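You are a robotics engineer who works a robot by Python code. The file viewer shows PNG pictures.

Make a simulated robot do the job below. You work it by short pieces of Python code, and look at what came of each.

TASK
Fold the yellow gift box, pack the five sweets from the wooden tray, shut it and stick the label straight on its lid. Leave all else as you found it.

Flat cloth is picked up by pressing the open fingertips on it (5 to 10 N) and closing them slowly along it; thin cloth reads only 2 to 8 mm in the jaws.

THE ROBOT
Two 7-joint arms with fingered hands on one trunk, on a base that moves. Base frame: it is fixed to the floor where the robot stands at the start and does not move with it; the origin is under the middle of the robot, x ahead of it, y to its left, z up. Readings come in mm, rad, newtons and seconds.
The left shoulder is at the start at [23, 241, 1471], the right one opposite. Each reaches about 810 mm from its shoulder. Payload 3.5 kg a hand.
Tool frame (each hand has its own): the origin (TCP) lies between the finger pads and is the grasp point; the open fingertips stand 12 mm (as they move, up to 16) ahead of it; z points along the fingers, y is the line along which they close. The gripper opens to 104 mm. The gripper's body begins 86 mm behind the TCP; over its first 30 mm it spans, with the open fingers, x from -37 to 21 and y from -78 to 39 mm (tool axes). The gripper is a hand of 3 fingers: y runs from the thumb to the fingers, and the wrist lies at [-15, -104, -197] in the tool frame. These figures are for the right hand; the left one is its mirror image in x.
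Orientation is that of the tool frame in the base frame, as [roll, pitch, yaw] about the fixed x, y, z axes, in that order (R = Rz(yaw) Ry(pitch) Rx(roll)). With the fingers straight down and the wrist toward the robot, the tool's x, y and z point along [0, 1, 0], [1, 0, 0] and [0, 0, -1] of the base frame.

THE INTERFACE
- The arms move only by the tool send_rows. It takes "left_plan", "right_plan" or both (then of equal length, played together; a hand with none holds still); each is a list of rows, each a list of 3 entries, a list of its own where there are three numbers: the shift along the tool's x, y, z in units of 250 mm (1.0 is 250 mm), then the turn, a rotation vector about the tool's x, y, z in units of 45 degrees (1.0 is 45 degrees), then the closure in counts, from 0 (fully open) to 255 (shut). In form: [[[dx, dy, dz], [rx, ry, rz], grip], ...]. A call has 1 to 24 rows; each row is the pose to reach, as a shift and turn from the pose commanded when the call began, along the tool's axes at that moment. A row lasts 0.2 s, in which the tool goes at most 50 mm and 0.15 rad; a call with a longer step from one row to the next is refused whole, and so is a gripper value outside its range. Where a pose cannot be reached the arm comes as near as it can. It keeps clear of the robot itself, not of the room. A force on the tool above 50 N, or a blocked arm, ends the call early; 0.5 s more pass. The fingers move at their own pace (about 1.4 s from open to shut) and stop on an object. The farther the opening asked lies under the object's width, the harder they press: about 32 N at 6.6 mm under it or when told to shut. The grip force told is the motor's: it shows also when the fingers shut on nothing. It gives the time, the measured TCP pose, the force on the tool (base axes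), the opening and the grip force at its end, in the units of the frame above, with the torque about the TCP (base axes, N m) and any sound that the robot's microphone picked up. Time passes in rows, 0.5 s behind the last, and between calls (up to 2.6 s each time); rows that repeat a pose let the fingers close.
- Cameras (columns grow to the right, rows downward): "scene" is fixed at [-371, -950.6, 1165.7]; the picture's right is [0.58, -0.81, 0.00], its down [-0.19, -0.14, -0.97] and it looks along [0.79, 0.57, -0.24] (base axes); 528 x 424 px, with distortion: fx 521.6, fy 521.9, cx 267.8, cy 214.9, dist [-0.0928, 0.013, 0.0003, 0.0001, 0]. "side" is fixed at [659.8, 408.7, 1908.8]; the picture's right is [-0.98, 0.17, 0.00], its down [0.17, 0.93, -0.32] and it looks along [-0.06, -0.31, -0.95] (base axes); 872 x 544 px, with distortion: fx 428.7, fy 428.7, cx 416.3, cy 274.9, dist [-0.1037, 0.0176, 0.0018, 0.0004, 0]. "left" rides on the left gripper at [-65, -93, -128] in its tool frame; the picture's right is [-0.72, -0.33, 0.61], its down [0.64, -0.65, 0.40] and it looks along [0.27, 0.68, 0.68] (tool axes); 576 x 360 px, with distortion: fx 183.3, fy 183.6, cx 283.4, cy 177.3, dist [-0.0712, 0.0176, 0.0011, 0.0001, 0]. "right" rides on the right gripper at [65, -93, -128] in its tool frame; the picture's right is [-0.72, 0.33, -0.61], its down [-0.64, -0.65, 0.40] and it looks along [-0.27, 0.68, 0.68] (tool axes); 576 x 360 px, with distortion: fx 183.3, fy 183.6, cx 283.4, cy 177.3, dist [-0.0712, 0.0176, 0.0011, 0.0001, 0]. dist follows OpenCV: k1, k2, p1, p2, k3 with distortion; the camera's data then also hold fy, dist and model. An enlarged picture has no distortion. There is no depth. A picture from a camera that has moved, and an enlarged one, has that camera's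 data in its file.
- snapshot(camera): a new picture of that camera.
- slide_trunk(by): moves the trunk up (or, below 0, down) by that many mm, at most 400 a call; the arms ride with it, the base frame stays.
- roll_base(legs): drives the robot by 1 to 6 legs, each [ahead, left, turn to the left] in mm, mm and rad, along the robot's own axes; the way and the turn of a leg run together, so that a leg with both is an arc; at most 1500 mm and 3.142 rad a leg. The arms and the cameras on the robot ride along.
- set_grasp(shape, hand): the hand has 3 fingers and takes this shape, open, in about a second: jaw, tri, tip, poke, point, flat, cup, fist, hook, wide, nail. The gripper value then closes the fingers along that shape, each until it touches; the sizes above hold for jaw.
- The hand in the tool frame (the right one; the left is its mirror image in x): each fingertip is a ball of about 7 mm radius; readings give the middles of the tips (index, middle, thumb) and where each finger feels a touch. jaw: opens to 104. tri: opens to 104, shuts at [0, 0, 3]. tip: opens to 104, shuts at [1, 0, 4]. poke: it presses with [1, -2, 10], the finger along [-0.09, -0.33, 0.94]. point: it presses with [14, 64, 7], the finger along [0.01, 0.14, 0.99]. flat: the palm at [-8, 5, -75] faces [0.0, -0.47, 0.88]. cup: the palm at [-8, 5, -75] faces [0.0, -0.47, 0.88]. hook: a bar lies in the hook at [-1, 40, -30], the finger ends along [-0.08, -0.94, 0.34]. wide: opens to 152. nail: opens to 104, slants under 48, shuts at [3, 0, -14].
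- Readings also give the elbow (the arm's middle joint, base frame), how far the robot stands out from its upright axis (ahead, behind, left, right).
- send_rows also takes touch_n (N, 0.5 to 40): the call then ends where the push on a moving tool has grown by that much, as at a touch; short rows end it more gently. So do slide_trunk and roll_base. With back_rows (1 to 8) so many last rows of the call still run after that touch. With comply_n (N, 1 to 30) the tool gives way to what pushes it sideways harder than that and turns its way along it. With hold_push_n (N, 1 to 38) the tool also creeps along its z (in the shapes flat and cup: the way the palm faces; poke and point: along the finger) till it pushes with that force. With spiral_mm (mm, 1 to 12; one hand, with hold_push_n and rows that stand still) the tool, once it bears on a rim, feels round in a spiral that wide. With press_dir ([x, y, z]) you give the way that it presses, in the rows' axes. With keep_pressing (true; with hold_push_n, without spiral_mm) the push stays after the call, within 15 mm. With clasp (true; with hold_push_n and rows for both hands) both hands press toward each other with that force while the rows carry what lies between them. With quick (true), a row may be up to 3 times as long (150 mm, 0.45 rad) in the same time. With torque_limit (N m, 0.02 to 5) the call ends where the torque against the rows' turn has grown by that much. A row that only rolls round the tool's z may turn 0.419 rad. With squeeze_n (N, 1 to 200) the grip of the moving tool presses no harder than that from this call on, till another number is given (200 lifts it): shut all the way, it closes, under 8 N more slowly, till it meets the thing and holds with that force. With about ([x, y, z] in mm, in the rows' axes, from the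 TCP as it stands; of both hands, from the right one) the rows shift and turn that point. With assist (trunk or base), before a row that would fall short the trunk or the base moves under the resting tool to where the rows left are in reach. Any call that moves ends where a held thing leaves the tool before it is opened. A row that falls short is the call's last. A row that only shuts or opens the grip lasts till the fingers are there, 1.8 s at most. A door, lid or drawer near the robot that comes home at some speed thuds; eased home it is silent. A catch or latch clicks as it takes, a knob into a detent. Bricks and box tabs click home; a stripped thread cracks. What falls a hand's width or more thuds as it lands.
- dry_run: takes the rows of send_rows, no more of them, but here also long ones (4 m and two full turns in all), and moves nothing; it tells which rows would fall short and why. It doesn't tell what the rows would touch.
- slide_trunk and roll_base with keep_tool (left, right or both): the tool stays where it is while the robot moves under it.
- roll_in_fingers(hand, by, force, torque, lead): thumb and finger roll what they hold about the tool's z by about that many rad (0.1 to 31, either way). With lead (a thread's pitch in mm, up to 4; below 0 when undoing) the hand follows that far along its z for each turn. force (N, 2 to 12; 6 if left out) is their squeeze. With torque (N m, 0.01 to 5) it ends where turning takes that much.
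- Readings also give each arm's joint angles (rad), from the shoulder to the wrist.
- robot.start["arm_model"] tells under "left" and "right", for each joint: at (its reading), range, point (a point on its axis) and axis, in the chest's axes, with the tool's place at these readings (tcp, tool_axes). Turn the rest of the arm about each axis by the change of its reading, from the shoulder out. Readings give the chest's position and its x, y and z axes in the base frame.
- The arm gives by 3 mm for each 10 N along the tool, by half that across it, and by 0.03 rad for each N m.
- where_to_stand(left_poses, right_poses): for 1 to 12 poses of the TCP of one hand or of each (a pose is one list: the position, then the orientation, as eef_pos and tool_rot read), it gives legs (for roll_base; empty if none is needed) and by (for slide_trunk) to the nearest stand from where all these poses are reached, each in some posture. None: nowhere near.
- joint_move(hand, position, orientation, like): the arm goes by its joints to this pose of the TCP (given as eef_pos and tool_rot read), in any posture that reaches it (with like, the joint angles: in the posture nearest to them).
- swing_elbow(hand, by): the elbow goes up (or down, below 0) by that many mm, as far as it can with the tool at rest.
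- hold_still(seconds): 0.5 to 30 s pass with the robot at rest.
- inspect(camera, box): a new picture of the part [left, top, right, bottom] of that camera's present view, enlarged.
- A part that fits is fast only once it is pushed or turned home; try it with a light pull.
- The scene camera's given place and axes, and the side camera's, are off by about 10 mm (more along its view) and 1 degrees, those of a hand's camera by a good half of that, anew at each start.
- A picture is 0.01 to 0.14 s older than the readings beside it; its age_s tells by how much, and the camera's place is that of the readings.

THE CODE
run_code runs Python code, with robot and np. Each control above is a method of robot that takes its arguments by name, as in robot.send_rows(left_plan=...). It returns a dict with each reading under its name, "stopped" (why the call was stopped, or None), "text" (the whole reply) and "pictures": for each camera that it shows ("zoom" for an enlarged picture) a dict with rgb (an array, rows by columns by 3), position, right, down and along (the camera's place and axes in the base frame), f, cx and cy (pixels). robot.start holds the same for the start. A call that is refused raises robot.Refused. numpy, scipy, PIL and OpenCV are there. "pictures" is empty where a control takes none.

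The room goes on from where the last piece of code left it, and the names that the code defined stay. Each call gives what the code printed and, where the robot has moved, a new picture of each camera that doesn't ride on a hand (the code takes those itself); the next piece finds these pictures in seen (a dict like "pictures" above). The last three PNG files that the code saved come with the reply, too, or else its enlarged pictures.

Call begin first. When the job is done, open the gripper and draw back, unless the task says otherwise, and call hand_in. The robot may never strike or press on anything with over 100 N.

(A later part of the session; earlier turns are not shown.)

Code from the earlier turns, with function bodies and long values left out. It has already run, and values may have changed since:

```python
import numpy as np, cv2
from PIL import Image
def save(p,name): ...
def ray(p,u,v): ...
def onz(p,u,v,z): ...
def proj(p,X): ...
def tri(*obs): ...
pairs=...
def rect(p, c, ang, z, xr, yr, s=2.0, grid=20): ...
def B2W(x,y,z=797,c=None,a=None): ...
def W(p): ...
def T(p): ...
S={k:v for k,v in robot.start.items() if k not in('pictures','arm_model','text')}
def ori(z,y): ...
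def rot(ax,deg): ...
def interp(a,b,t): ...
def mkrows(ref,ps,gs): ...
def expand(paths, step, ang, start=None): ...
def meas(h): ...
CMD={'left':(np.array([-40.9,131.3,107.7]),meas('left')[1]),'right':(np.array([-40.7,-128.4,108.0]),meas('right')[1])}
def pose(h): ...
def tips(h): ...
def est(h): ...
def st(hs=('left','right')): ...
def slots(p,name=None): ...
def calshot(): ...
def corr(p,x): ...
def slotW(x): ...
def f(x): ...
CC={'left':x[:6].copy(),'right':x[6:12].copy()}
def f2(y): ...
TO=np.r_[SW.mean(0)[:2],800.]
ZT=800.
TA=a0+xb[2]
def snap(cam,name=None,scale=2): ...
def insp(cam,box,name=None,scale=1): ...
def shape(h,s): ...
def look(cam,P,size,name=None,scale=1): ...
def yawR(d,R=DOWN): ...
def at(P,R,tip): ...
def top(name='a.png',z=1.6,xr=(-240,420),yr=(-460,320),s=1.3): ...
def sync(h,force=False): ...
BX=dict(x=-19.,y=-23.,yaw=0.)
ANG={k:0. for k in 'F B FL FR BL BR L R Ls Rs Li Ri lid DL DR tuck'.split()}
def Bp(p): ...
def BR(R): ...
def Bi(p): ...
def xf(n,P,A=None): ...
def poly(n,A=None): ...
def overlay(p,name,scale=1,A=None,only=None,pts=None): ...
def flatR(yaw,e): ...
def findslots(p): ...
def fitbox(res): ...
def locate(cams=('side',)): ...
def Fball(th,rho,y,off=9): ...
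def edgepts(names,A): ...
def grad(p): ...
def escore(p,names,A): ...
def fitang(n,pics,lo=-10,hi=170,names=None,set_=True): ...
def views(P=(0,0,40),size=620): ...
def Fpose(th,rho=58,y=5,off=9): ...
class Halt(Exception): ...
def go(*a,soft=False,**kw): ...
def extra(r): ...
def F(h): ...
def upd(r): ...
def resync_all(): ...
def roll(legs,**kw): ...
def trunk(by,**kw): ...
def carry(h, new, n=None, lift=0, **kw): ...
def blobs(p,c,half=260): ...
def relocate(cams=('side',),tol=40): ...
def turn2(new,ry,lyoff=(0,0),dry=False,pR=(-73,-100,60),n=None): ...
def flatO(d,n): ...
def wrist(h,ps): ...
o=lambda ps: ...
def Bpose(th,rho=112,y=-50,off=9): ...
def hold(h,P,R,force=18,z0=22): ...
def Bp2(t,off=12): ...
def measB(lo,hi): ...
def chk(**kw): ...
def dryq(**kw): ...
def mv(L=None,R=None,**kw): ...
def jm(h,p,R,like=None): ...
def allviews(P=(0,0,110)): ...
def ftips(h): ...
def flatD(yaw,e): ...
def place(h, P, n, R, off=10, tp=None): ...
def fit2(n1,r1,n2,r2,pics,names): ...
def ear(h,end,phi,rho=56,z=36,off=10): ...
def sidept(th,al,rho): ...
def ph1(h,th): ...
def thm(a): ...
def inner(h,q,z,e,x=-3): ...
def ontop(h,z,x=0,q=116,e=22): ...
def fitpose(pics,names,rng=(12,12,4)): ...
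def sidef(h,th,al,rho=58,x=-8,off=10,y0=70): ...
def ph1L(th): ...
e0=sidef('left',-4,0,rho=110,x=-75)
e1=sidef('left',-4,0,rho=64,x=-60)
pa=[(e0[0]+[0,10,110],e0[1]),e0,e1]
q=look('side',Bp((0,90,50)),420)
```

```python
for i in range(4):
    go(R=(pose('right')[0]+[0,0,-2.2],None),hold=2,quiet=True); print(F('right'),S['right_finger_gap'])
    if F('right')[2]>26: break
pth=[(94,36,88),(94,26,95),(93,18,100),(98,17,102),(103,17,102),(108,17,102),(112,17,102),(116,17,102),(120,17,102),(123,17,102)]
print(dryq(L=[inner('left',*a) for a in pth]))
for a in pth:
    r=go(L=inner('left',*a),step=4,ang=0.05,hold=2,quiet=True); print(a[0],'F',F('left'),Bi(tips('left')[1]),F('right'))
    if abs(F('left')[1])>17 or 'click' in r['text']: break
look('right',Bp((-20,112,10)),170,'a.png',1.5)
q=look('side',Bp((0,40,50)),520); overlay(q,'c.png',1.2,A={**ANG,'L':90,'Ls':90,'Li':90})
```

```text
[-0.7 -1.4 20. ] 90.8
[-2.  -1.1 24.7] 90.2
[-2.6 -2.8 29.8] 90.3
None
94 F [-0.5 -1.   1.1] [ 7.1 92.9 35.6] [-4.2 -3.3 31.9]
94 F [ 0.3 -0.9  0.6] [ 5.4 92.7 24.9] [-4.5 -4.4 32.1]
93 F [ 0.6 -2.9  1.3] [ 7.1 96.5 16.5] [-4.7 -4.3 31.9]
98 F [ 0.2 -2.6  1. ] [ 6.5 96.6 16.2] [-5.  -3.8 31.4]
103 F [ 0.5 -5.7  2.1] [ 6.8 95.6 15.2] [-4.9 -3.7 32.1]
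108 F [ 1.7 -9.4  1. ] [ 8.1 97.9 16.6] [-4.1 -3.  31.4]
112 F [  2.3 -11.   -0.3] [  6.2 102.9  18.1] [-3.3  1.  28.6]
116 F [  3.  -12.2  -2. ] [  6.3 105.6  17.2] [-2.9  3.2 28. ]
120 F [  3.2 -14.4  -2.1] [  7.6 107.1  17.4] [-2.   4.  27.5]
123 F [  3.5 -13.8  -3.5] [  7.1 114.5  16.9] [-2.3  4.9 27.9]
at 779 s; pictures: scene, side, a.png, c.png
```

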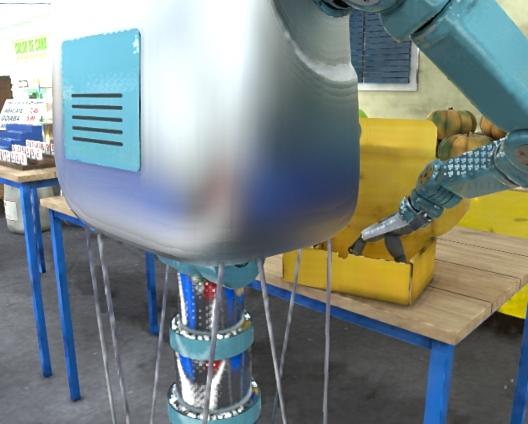

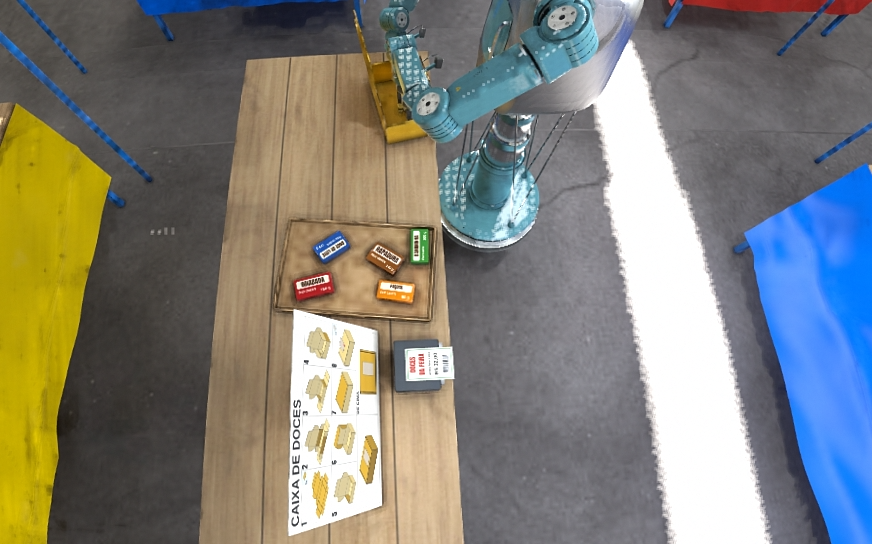

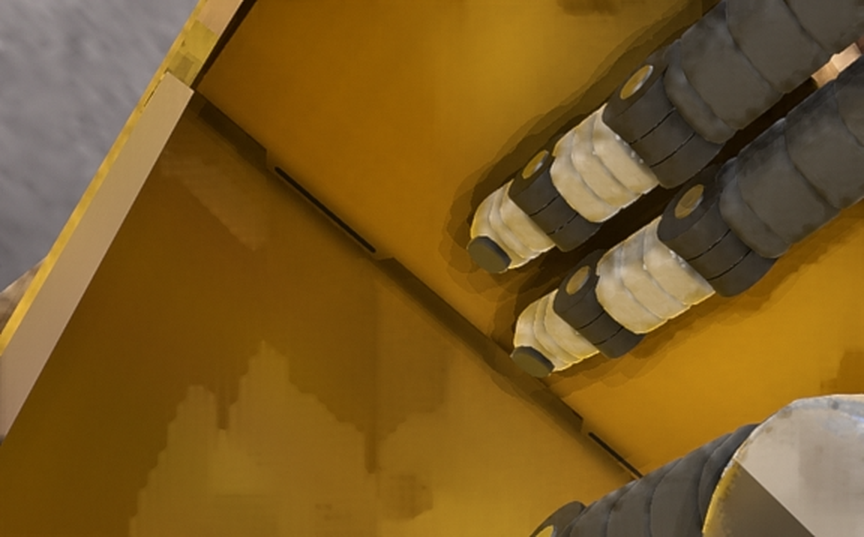

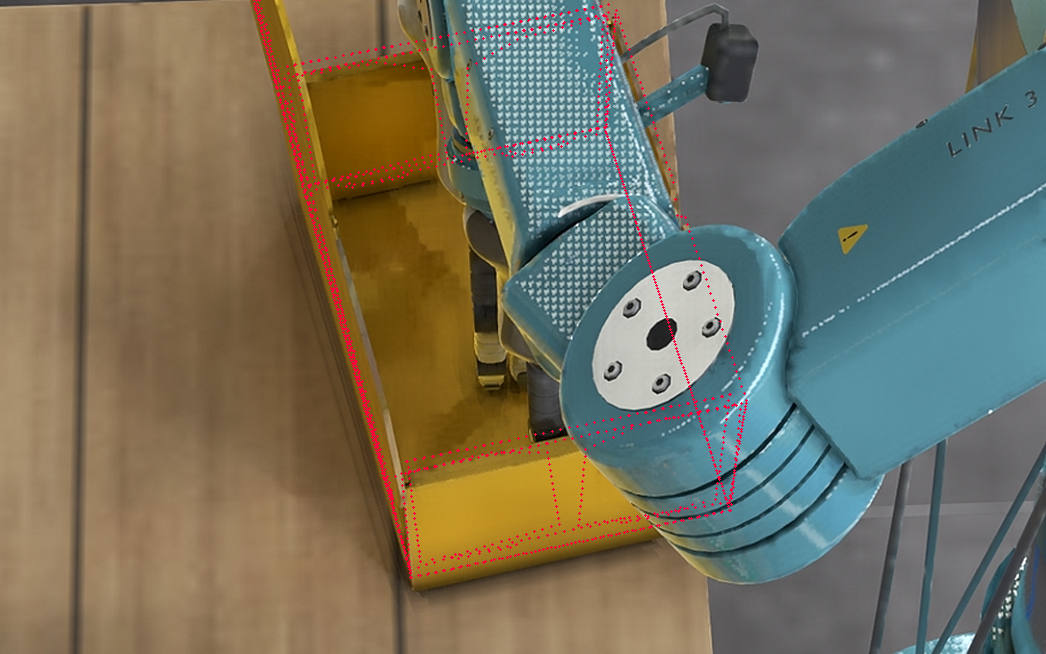

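```python
go(L=(pose('left')[0]+rot('z',BX['yaw'])@[0,-28,0],None),step=4,hold=2)
look('right',Bp((-20,112,10)),170,'a.png',1.5)
mv(L=[(pose('left')[0]+[0,0,95],None)])
mv(L=[(Bp((-20,230,150)),BR(yawR(-75)))])
shape('left','jaw')
go(R=(pose('right')[0]+[0,0,32],None),step=6,soft=True,quiet=True)
mv(R=[(Bp((-8,-42,125)),None),(Bp((-40,-230,140)),yawR(60))])
ANG.update(L=90,Ls=90,Li=90); BX['y']+=6; BX['x']-=1
q=look('side',Bp((0,0,50)),620); fitpose([q],['L','R','F','base'],(6,6,2)); overlay(q,'c.png',1.2); print(S['left_joint angles'])
```

```text
L p [-101.4   59.6  100.9] z [-0.21  0.87 -0.45] y [ 0.11 -0.44 -0.89] F [ 0.  -0.1  0.2] gap 96.2 gf 0.2 elbz 365.0 
  >> heard: click, click
box {'x': -60.8, 'y': -91.8, 'yaw': 12.6} 3.49
[1.068, 1.283, -1.66, 2.351, 0.908, -0.62, 0.134]
at 797 s; pictures: scene, side, a.png, c.png
```

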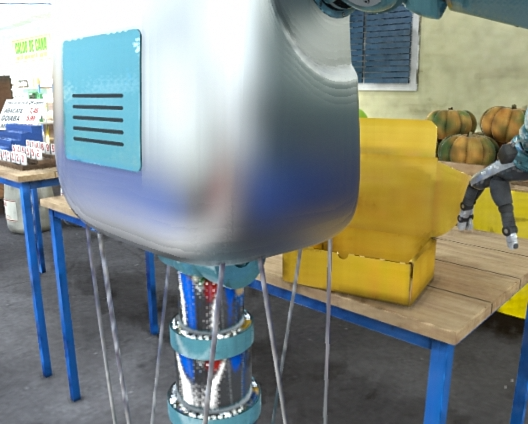

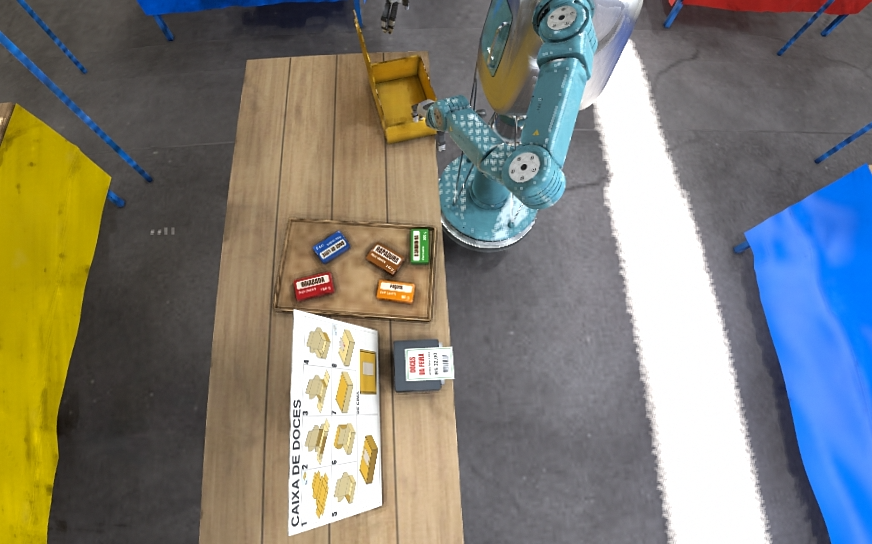

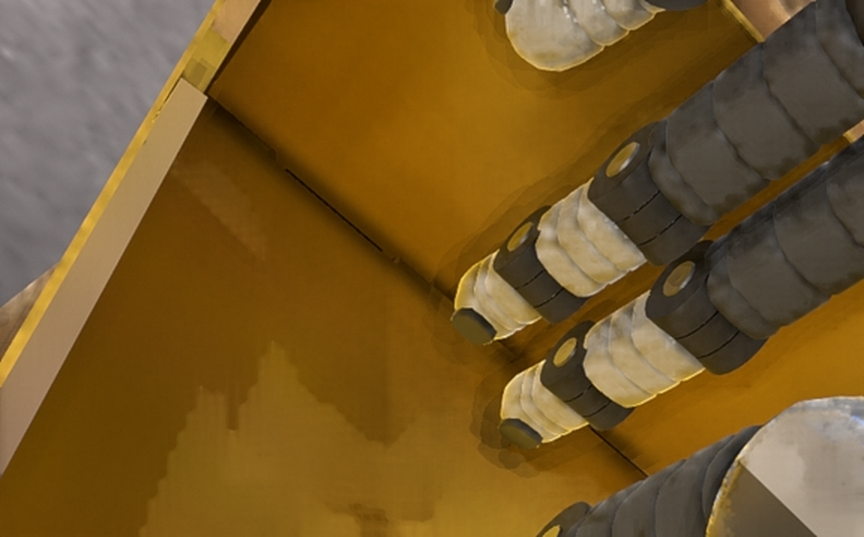

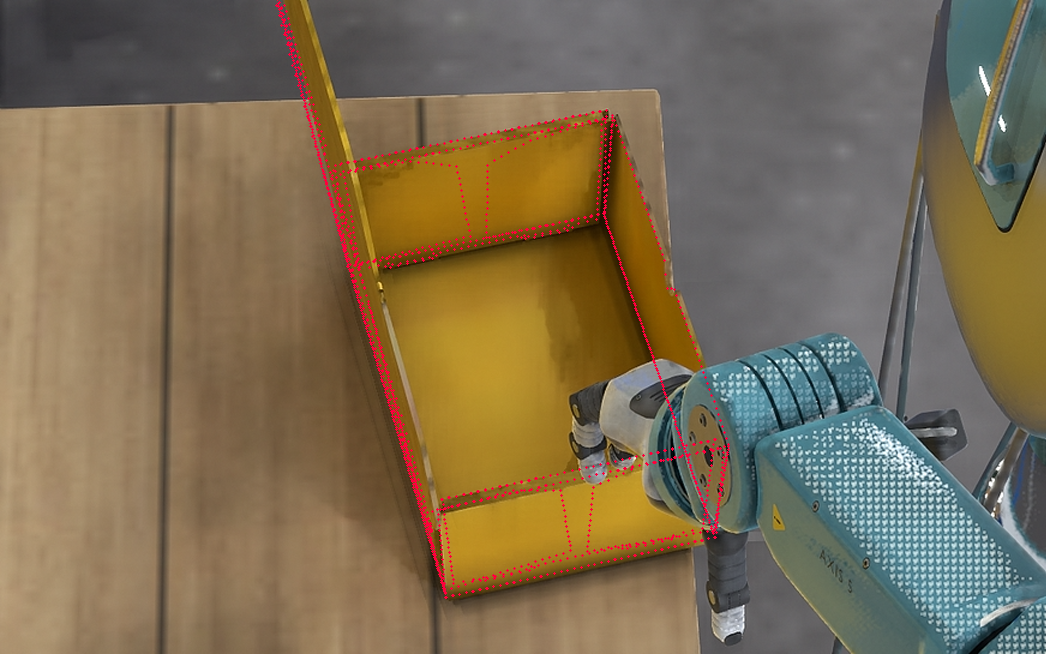

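```python
RLw=BR(yawR(-90)); RRw=BR(yawR(90))
mv(L=[(Bp((5,122.5,125)),RLw,130),(Bp((5,122.5,40)),RLw)],R=[(Bp((5,-122.5,125)),RRw,130),(Bp((5,-122.5,40)),RRw)],step=25)
go(L=(None,None,255),R=(None,None,255),squeeze_n=18,hold=5)
def carry2(new,**kw):
    old=dict(BX); P={h:(Bi(pose(h)[0]),rot('z',-BX['yaw'])@pose(h)[1]) for h in CMD}; path={h:[] for h in CMD}
    for t in np.linspace(0,1,7)[1:]:
        c=np.array([old['x']+(new[0]-old['x'])*t,old['y']+(new[1]-old['y'])*t,0]); Rz=rot('z',old['yaw']+(new[2]-old['yaw'])*t)
        for h in CMD: path[h].append((c+Rz@P[h][0],Rz@P[h][1]))
    mv(L=path['left'],R=path['right'],step=12,**kw); BX.update(x=float(new[0]),y=float(new[1]),yaw=float(new[2]))
carry2((-20,-10,0),quiet=False)
go(L=(None,None,130),R=(None,None,130),hold=3,soft=True,quiet=True)
mv(L=[(Bp((5,122.5,125)),None),(Bp((-60,260,150)),yawR(-45),0)],R=[(Bp((5,-122.5,125)),None),(Bp((-60,-260,150)),yawR(45),0)])
q=look('side',Bp((0,0,50)),620); fitpose([q],['L','R','F','base'],(6,6,2)); overlay(q,'c.png',1.2)
mv(L=((-150,120,190),yawR(-20)))
pq=insp('side',[265,205,465,405]); Image.fromarray(rect(pq,TO,TA,ZT+28,(-180,320),(260,800),s=2.0)).save('a.png')
```

```text
L p [-84.2  29.2  40.6] z [-0.  0. -1.] y [ 0.22 -0.98 -0.  ] F [-0.1 -0.6  0.2] gap 3.6 gf 17.9 elbz 366.0 {'touch': [[-5.8, 3.7, 3.7], [10.9, 3.6, 3.5], [0.2, -6.2, 3.3]]}
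R p [ -30.8 -212.6   40.1] z [-0.  0. -1.] y [-0.22  0.98  0.  ] F [-0.1  0.6  0. ] gap 7.8 gf 18.2 elbz 342.0 {'touch': [[5.8, 6.3, 3.3], [-10.9, 7.4, 2.4], [0.0, -2.7, 2.1]]}
L p [-17.7 113.3  40.2] z [-0.01  0.   -1.  ] y [ 0. -1. -0.] F [-0.1  0.2  1.8] gap 3.5 gf 17.8 elbz 389.0 {'touch': [[-6.3, 3.9, 3.4], [10.6, 4.2, 4.2], [0.2, -5.8, 2.6]]}
R p [ -15.4 -133.2   40.6] z [-0.  0. -1.] y [-0.  1.  0.] F [-0.1 -0.4  0.4] gap 7.7 gf 18.1 elbz 333.0 {'touch': [[5.8, 6.5, 3.3], [-11.7, 6.9, 2.5], [-0.2, -1.7, 2.1]]}
  >> heard: click, click, click, click
box {'x': -20.4, 'y': -9.5, 'yaw': 0.3} 3.91
DRY left hand would fall short: row 3, 4, 5 (row 3: joint 4 at its end (1 is at the shoulder); short by 3.0 mm and 0.0 rad; the last pose is in reach with the trunk moved by 100.0 mm; with assist the robot looks for a place from which the rows are in reach)
Traceback (most recent call last):
  File "code84", line 15, in <module>
    mv(L=((-150,120,190),yawR(-20)))
    ~~^^^^^^^^^^^^^^^^^^^^^^^^^^^^^^
  File "code42", line 13, in mv
    if t: print('DRY',t); raise Halt('dry')
                          ^^^^^^^^^^^^^^^^^
Halt: dry
at 818 s; pictures: scene, side, c.png
```

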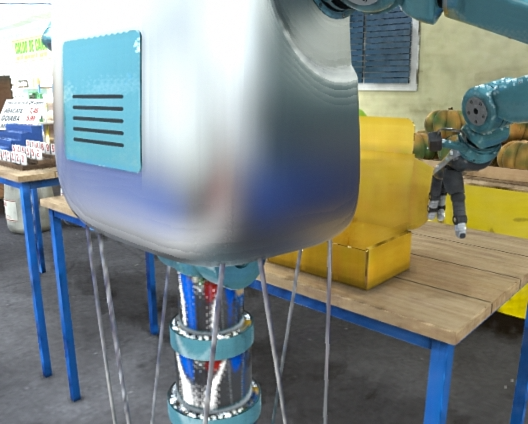

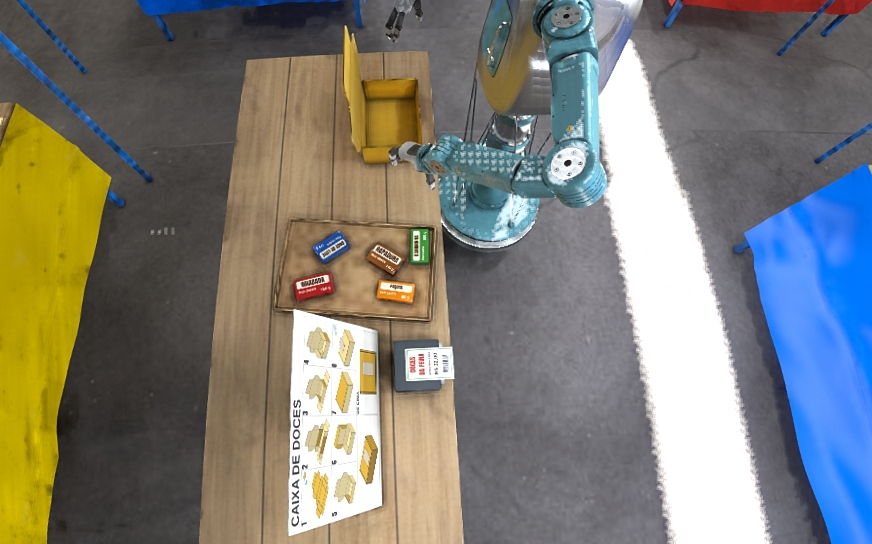

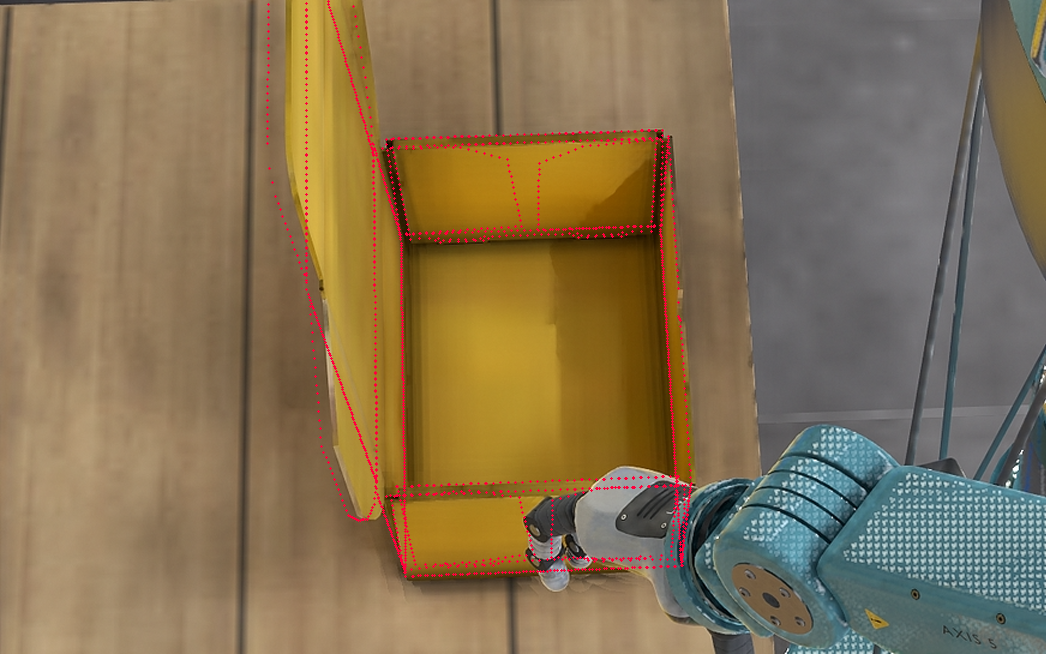

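```python
pq=insp('side',[265,205,465,405]); Image.fromarray(rect(pq,TO,TA,ZT+28,(-180,320),(260,800),s=2.0)).save('a.png')
p=snap('left','b.png',2)
print(pairs.keys())
Image.fromarray(corr(robot.start['pictures']['scene'],CC['scene'])['rgb'][170:260,140:330]).resize((1140,540),Image.LANCZOS).save('c.png')
```

```text
dict_keys(['tablecorner', 'Rflap near', 'Rflap far', 'Lflap near', 'Lflap far', 'notch', 'slotRn', 'slotRf', 'slotLn', 'slotLf', 'dustR'])
at 821 s; pictures: a.png, b.png, c.png
```

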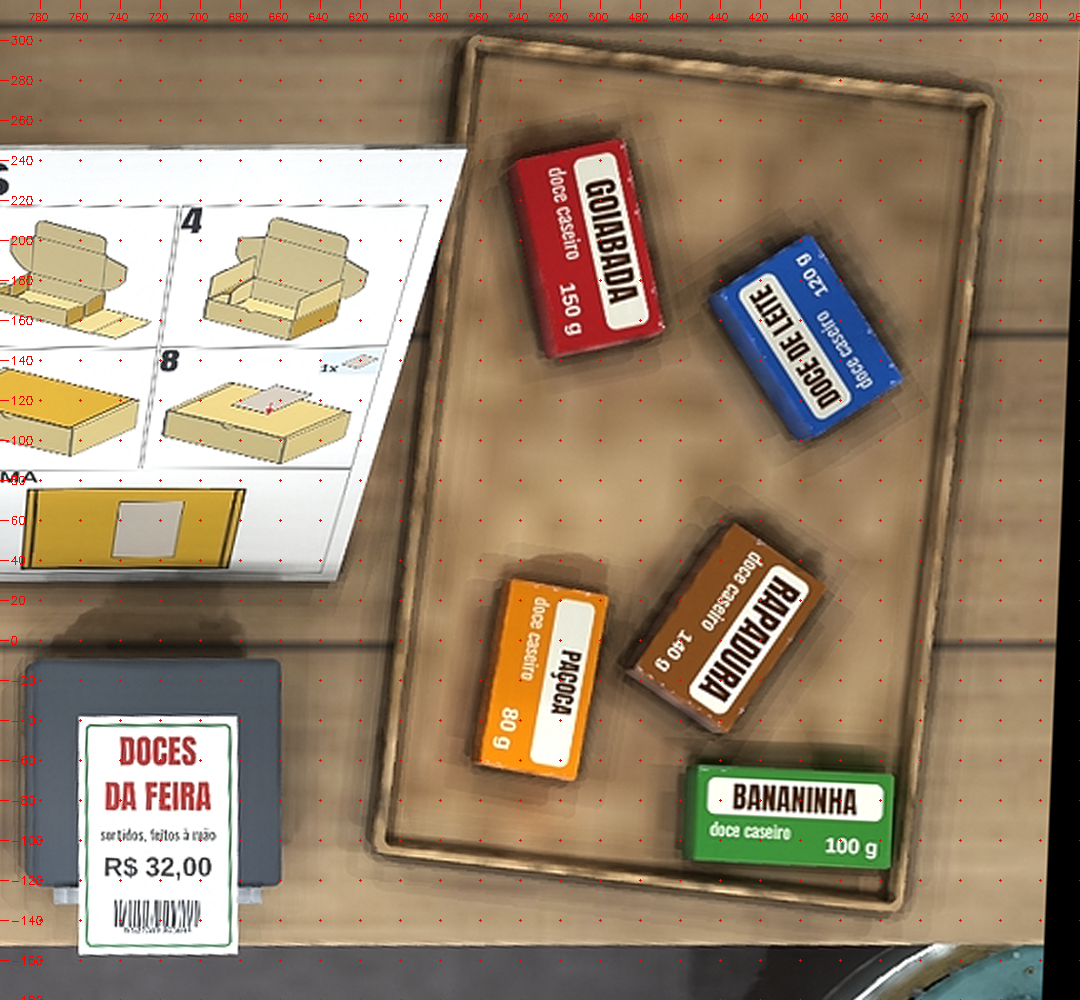

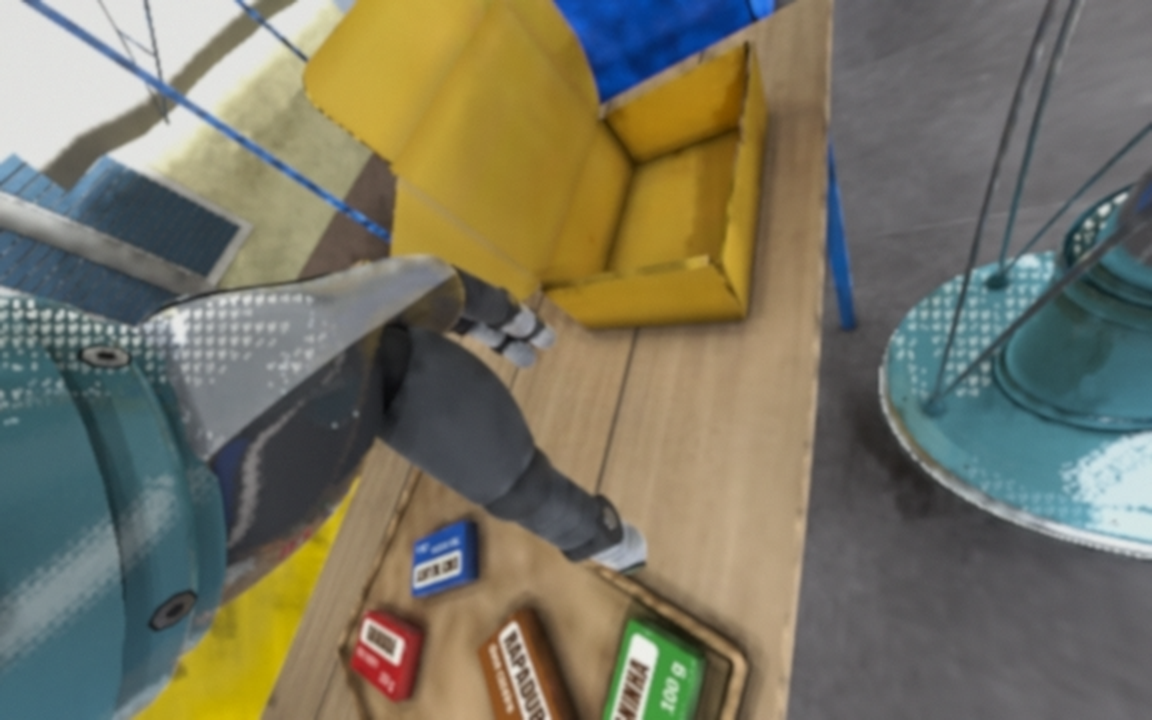

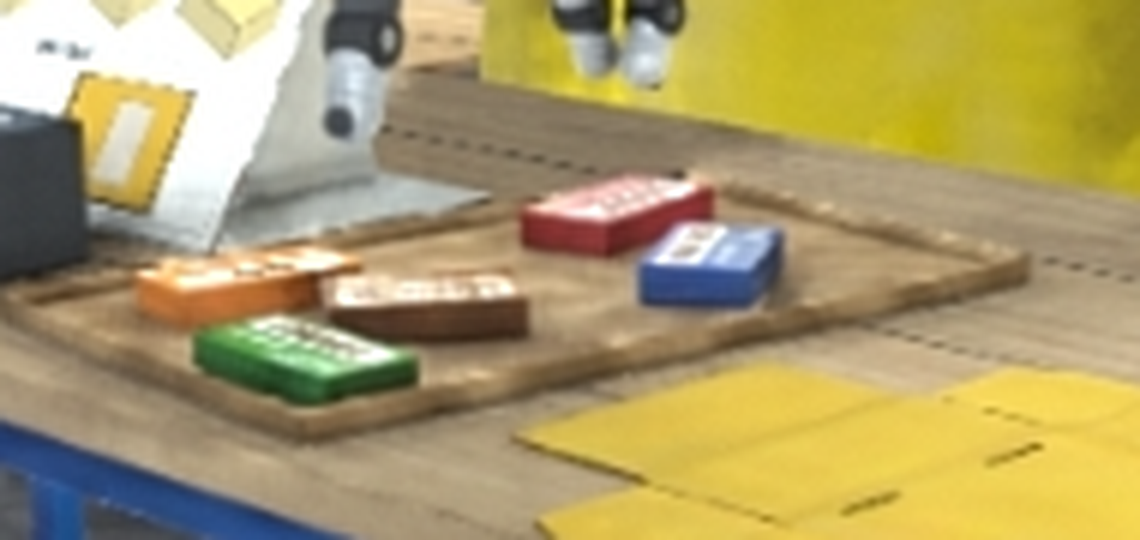

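```python
import datetime, inspect as _i
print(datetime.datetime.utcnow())
st()
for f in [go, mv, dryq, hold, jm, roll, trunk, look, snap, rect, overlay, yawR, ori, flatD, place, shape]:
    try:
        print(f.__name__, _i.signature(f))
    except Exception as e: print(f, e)
print(BX, ANG)
p=snap('side','side_now',1.5)
p2=snap('scene','scene_now',2)
```

```text
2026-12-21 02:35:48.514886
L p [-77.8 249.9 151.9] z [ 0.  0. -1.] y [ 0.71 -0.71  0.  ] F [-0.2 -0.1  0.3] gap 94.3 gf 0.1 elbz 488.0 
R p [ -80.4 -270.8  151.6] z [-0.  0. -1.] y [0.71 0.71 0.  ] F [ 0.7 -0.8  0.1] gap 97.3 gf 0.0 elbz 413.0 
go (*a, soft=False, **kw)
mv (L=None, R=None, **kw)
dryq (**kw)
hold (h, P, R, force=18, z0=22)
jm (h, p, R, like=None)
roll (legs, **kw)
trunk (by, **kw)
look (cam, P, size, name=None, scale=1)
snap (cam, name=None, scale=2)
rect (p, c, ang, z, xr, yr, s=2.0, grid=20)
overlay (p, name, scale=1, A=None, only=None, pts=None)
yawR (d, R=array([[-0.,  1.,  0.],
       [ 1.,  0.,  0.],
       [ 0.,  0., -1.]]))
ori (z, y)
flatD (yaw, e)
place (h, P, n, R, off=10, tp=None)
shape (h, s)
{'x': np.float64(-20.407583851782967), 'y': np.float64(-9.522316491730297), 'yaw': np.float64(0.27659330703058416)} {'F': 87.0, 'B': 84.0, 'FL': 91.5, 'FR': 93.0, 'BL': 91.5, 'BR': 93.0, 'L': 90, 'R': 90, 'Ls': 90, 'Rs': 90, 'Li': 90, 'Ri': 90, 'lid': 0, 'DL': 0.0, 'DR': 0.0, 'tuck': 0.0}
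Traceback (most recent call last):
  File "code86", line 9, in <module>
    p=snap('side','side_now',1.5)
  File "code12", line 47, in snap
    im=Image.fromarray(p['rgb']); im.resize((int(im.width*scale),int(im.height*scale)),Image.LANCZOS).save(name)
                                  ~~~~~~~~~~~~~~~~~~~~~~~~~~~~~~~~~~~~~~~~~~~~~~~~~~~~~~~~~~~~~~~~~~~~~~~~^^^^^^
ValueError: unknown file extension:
at 823 s; pictures: none, as the robot has not moved
```

```python
p=snap('side','side_now.png',1.5)
p2=snap('scene','scene_now.png',2)
print(S.keys())
print(S['text'][:3000] if 'text' in S else '')
```

```text
dict_keys(['stopped', 'time', 'left_eef_pos', 'left_tool_rot', 'left_contact_force', 'left_ft_torque', 'left_finger_gap', 'left_grasp_force', 'left_shape', 'left_fingertips', 'left_joint angles', 'left_elbow', 'right_eef_pos', 'right_tool_rot', 'right_contact_force', 'right_ft_torque', 'right_finger_gap', 'right_grasp_force', 'right_shape', 'right_fingertips', 'right_joint angles', 'right_elbow', 'trunk travel left (down, up)', 'robot x, y, heading', 'stands out', 'chest position', 'chest axes', 'text', "left joints allow a turn about the tool's z of", "right joints allow a turn about the tool's z of", 'right hand out of reach, approached as far as the arm can', 'stopped in row 8 (left hand)', 'stopped in row 7 (right hand)', 'stopped in row 6 (left hand)', 'stopped in row 7 (left hand)', 'stopped in row 4 (left hand)', 'stopped in row 1 (left hand)', 'left hand out of reach, approached as far as the arm can', 'cut short', 'stopped in row 6 (right hand)', 'heard', 'stopped in row 4 (right hand)'])
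time: 814.6
left_eef_pos: [553.0, -179.4, 951.9]
left_tool_rot: [3.139, -0.004, 0.658]
left_contact_force: [-0.2, -0.1, 0.3]
left_ft_torque: [-0.03, 0.01, -0.01]
left_finger_gap: 94.3
left_grasp_force: 0.1
left_shape: jaw
left_fingertips: [[-6.1, 58.0, 1.7], [11.7, 59.1, 4.0], [0.2, -58.9, 0.9]]
left_joint angles: [1.25, 1.527, -1.791, 2.145, 1.29, -0.442, -0.138]
left_elbow: [318.9, 73.1, 1288.2]
right_eef_pos: [485.7, -695.8, 951.6]
right_tool_rot: [3.141, -0.002, 2.229]
right_contact_force: [0.6, -0.9, 0.1]
right_ft_torque: [0.0, -0.01, 0.02]
right_finger_gap: 97.3
right_grasp_force: 0.0
right_shape: jaw
right_fingertips: [[5.2, 58.1, 2.8], [-11.7, 58.9, 4.4], [-0.5, -59.1, 1.6]]
right_joint angles: [0.764, 1.216, -1.257, 2.288, 0.773, -0.77, 0.41]
right_elbow: [231.3, -976.7, 1213.2]
left joints allow a turn about the tool's z of: [0.0, 0.0]
right joints allow a turn about the tool's z of: [1.396, -3.84]
trunk travel left (down, up): [-405.0, 349.0]
robot x, y, heading: [170.4, -451.4, -0.133]
stands out: [413.0, 240.0, 605.0, 581.0]
chest position: [192.4, -454.4, 1308.1]
chest axes: [[0.9894, -0.132, -0.0598], [0.1323, 0.9912, -0.0001], [0.0593, -0.0079, 0.9982]]
at 826 s; pictures: side_now.png, scene_now.png
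```

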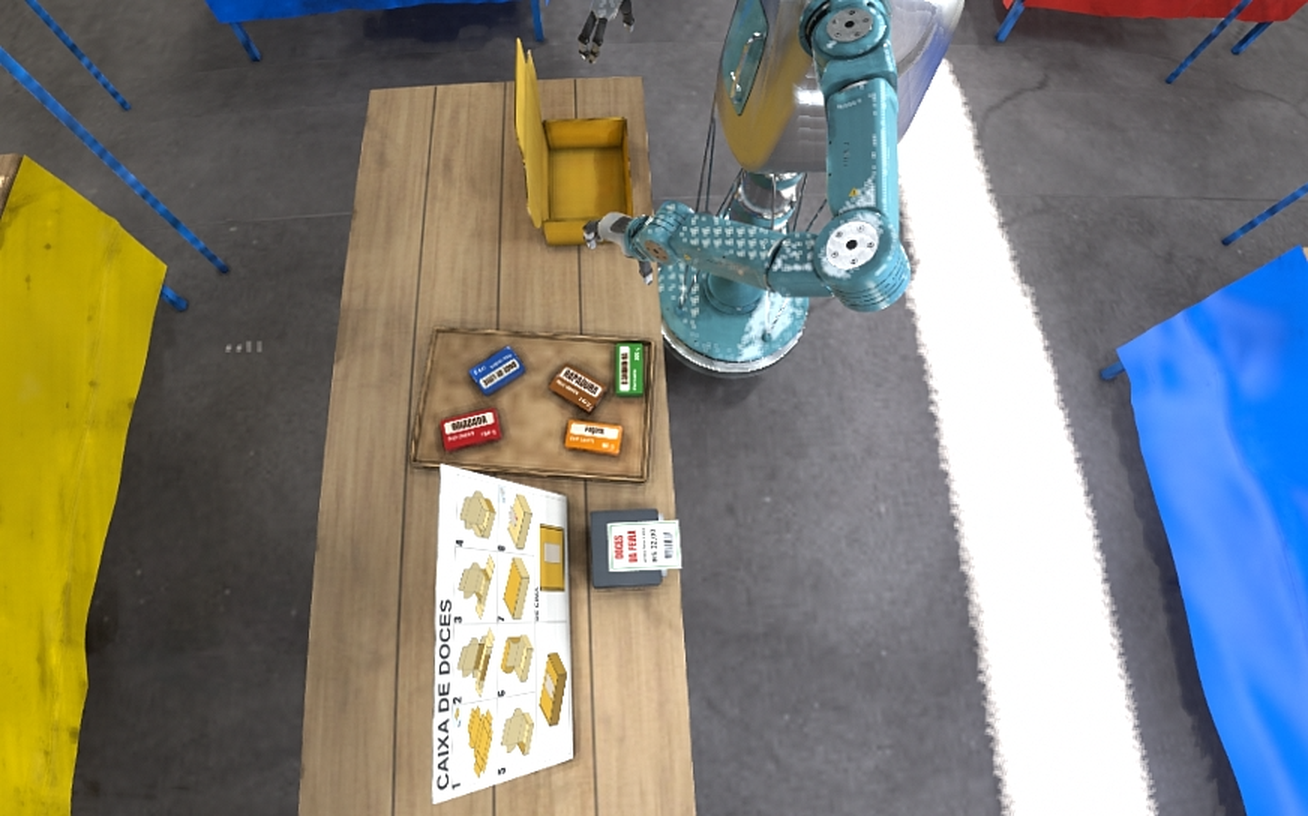

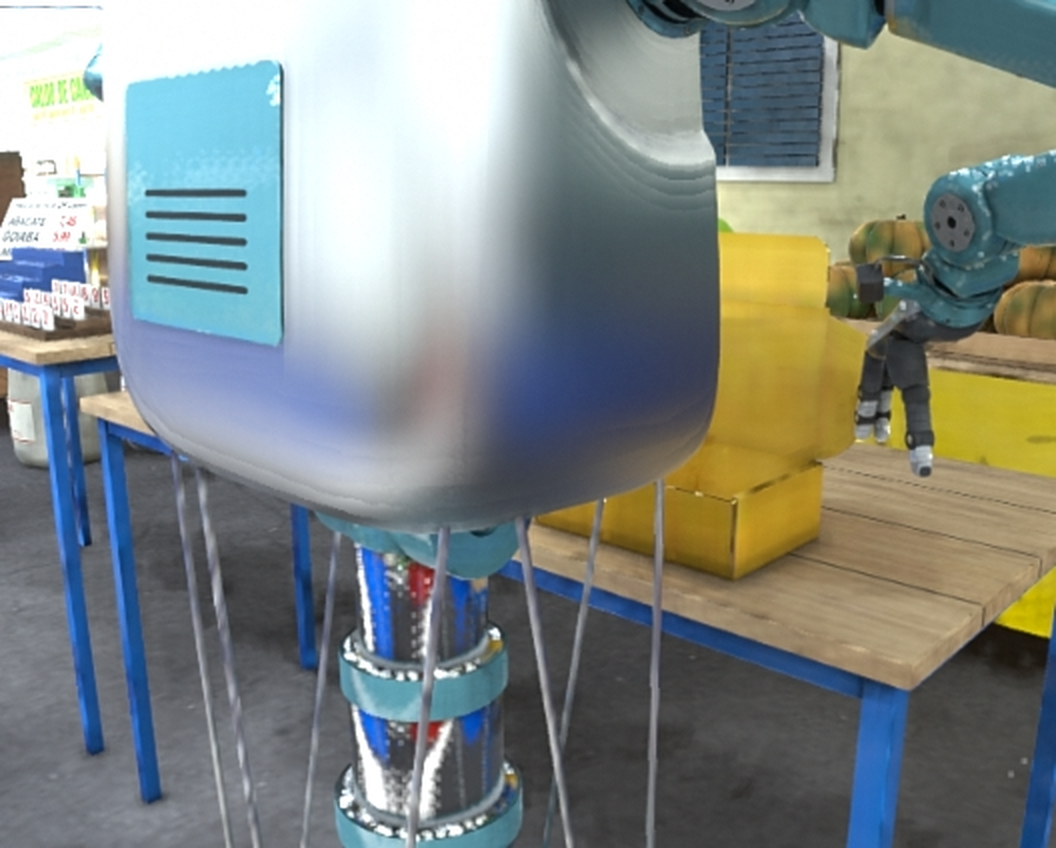

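```python
z=robot.inspect(camera='side',box=[280,300,400,450])['pictures']['zoom']
im=Image.fromarray(z['rgb']).rotate(-90,expand=True); print(im.size); im.resize((im.width*2,im.height*2),Image.LANCZOS).save('sheet_a.png')
z=robot.inspect(camera='side',box=[270,210,450,330])['pictures']['zoom']
Image.fromarray(z['rgb']).save('tray_a.png')
```

```text
(545, 872)
at 829 s; pictures: sheet_a.png, tray_a.png
```

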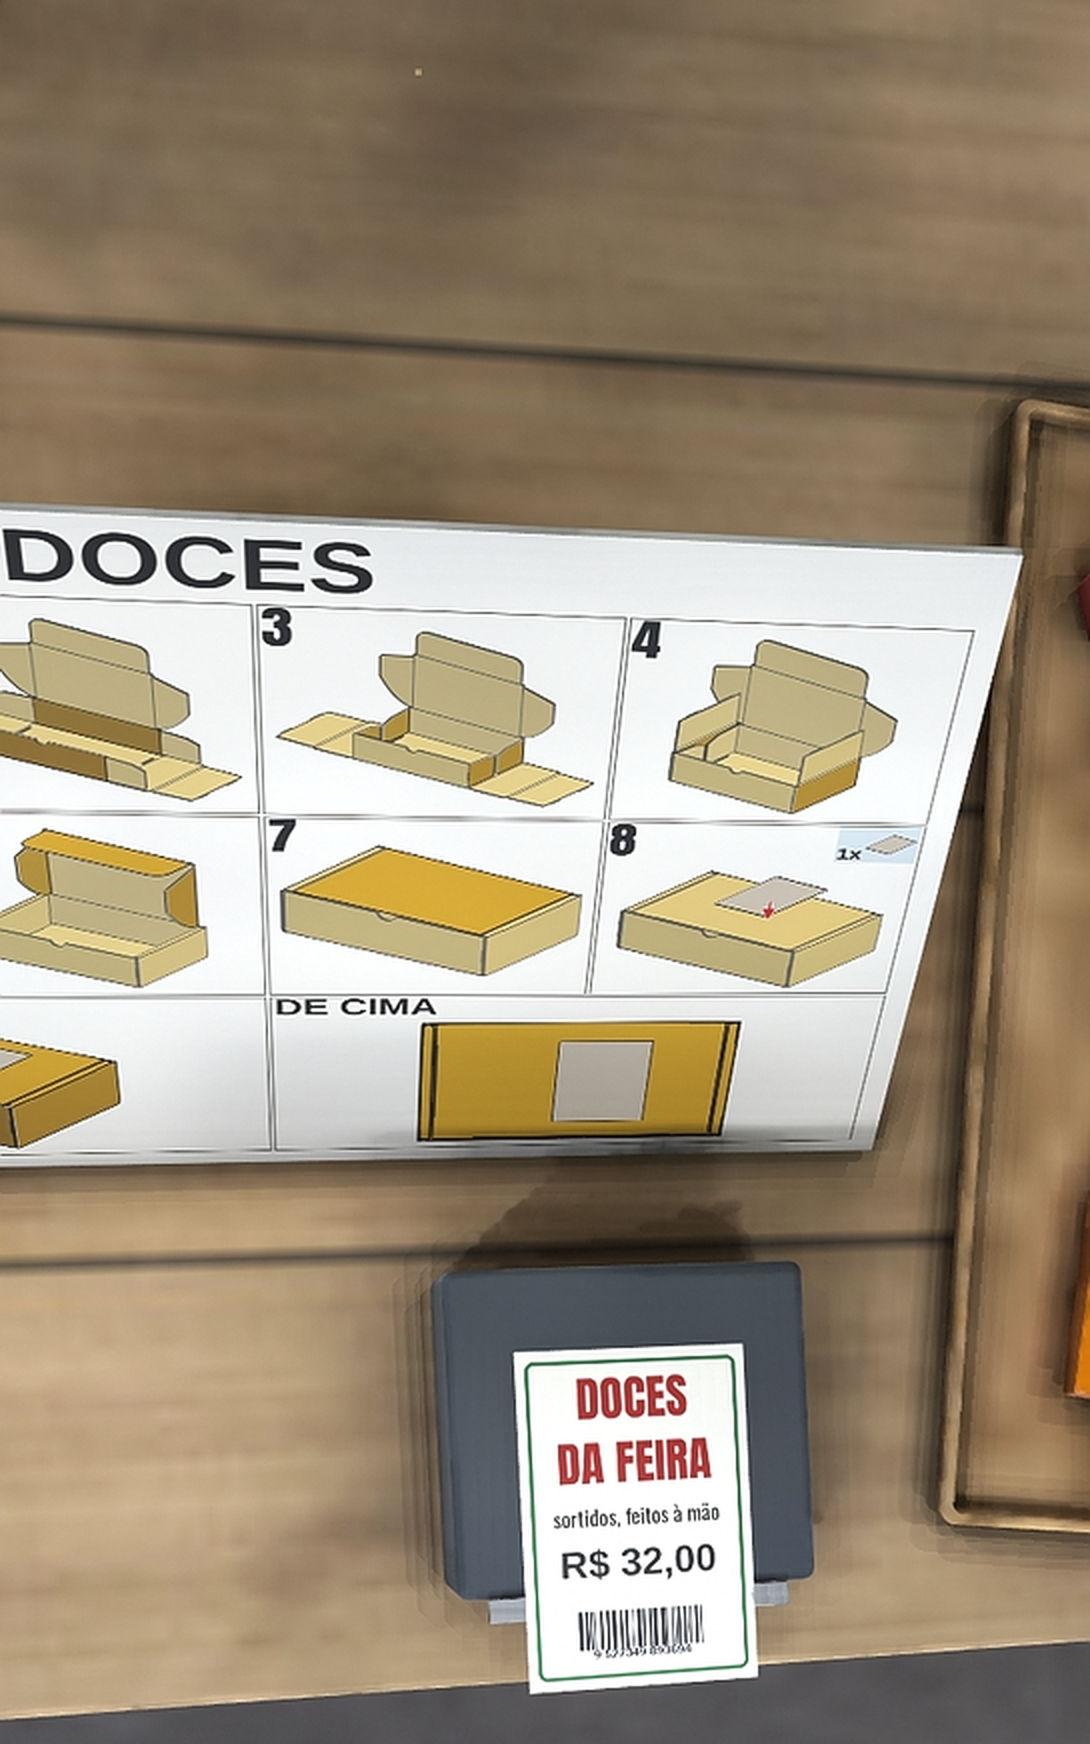

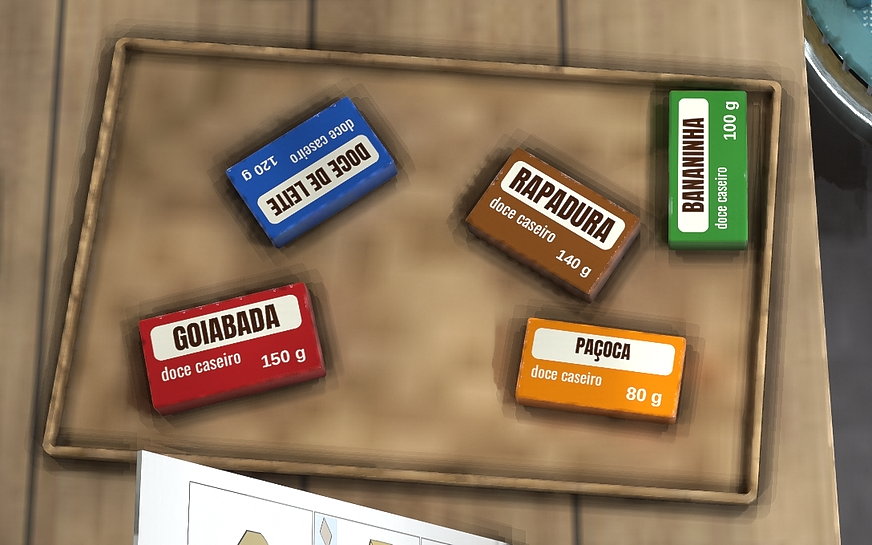

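```python
jm('left',np.array([-70,250,180.]),yawR(0),like=[-0.5,0.8,0.4,2.0,1.3,-1.2,-0.7])
mv(R=[(np.array([-130,-420,200.]),yawR(20))])
st(); print(S['left_joint angles'],S['right_joint angles'])
roll([[0,225,0]])
st(); print(T(S['chest position']), S['robot x, y, heading'])
pl=snap('left','left_a.png',2)
```

```text
L p [-71.1 250.8 180.1] z [-0.  0. -1.] y [ 1.  0. -0.] F [ 0.  -0.8 -0.1] gap 94.3 gf 0.0 elbz 230.0 
[-0.157, 0.363, 0.241, 2.41, 0.41, -1.573, 0.124]
L p [-70.8 250.3 180.2] z [-0.  0. -1.] y [ 1.  0. -0.] F [-0.3 -0.3 -0.7] gap 94.3 gf 0.1 elbz 233.0 
R p [-129.  -418.2  197.7] z [ 0. -0. -1.] y [0.94 0.34 0.  ] F [-0.8 -0.2 -0.2] gap 97.3 gf 0.0 elbz 552.0 
[-0.155, 0.363, 0.241, 2.41, 0.41, -1.574, 0.124] [0.705, 1.813, -1.304, 2.433, 0.628, -0.468, 0.833]
chest [-400.4  160.5  511.5] [201.8, -223.7, -0.137] None
L p [-65.9 476.  180.2] z [-0.  0. -1.] y [ 1. -0. -0.] F [-0.3 -0.  -0.4] gap 94.3 gf 0.0 elbz 231.0 
R p [-126.9 -192.6  198.5] z [ 0. -0. -1.] y [0.94 0.34 0.  ] F [-0.7  0.8  0. ] gap 97.3 gf 0.1 elbz 550.0 
[-400.4  160.5  511.5] [201.8, -223.7, -0.137]
at 841 s; pictures: scene, side, left_a.png
```

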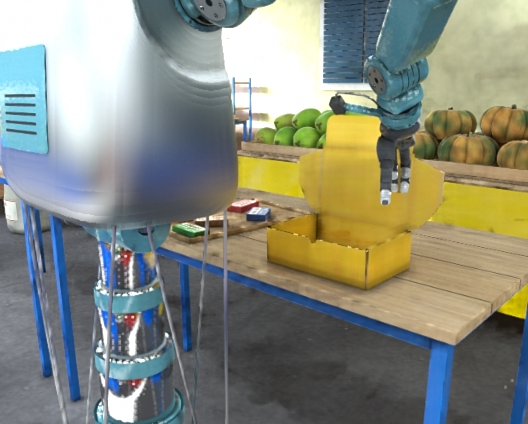

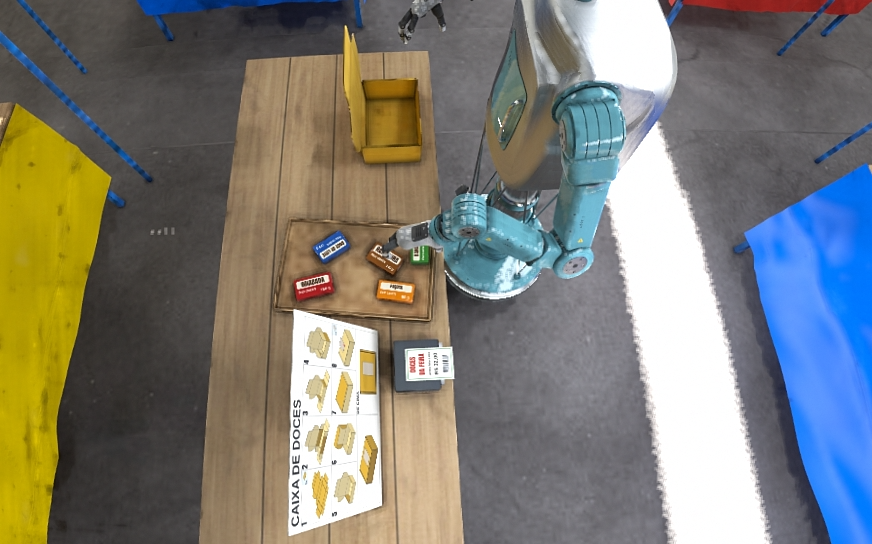

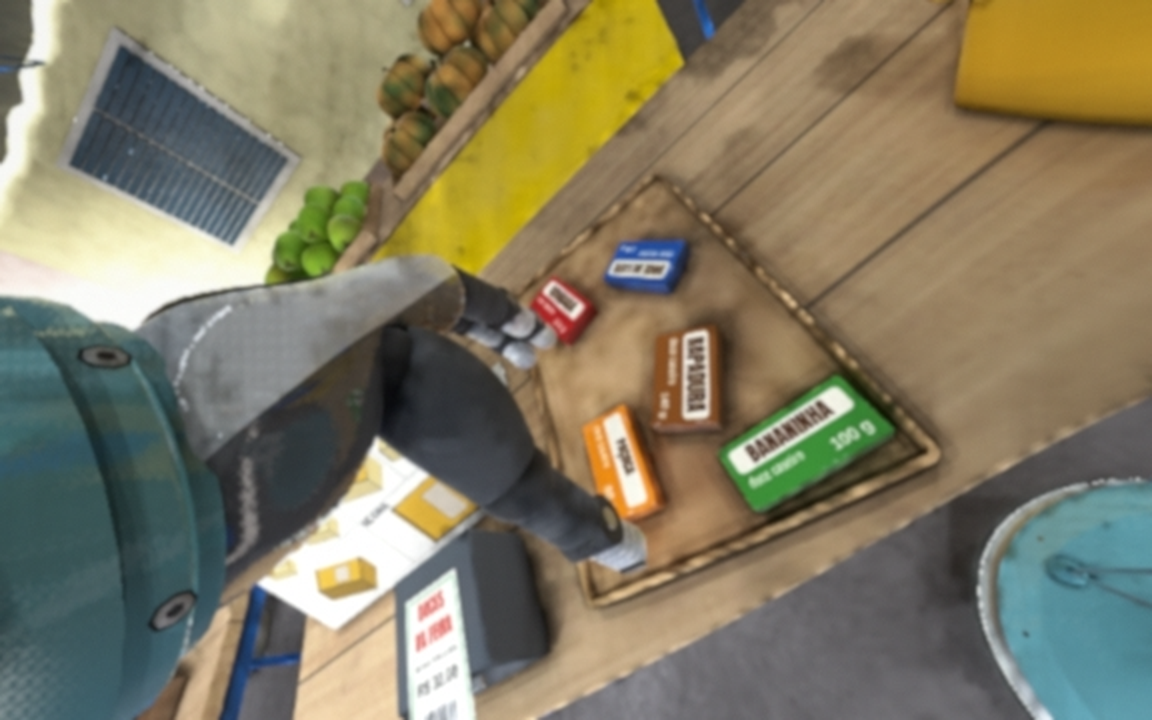

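```python
za=insp('scene',[160,185,290,250],'sc_tray.png',2)
zb=insp('left',[250,90,480,310],'lf_tray.png',2)
print(za['rgb'].shape, zb['rgb'].shape)
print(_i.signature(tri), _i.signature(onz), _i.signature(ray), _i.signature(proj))
```

```text
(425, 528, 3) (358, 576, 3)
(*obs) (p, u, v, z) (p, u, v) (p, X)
at 844 s; pictures: sc_tray.png, lf_tray.png
```

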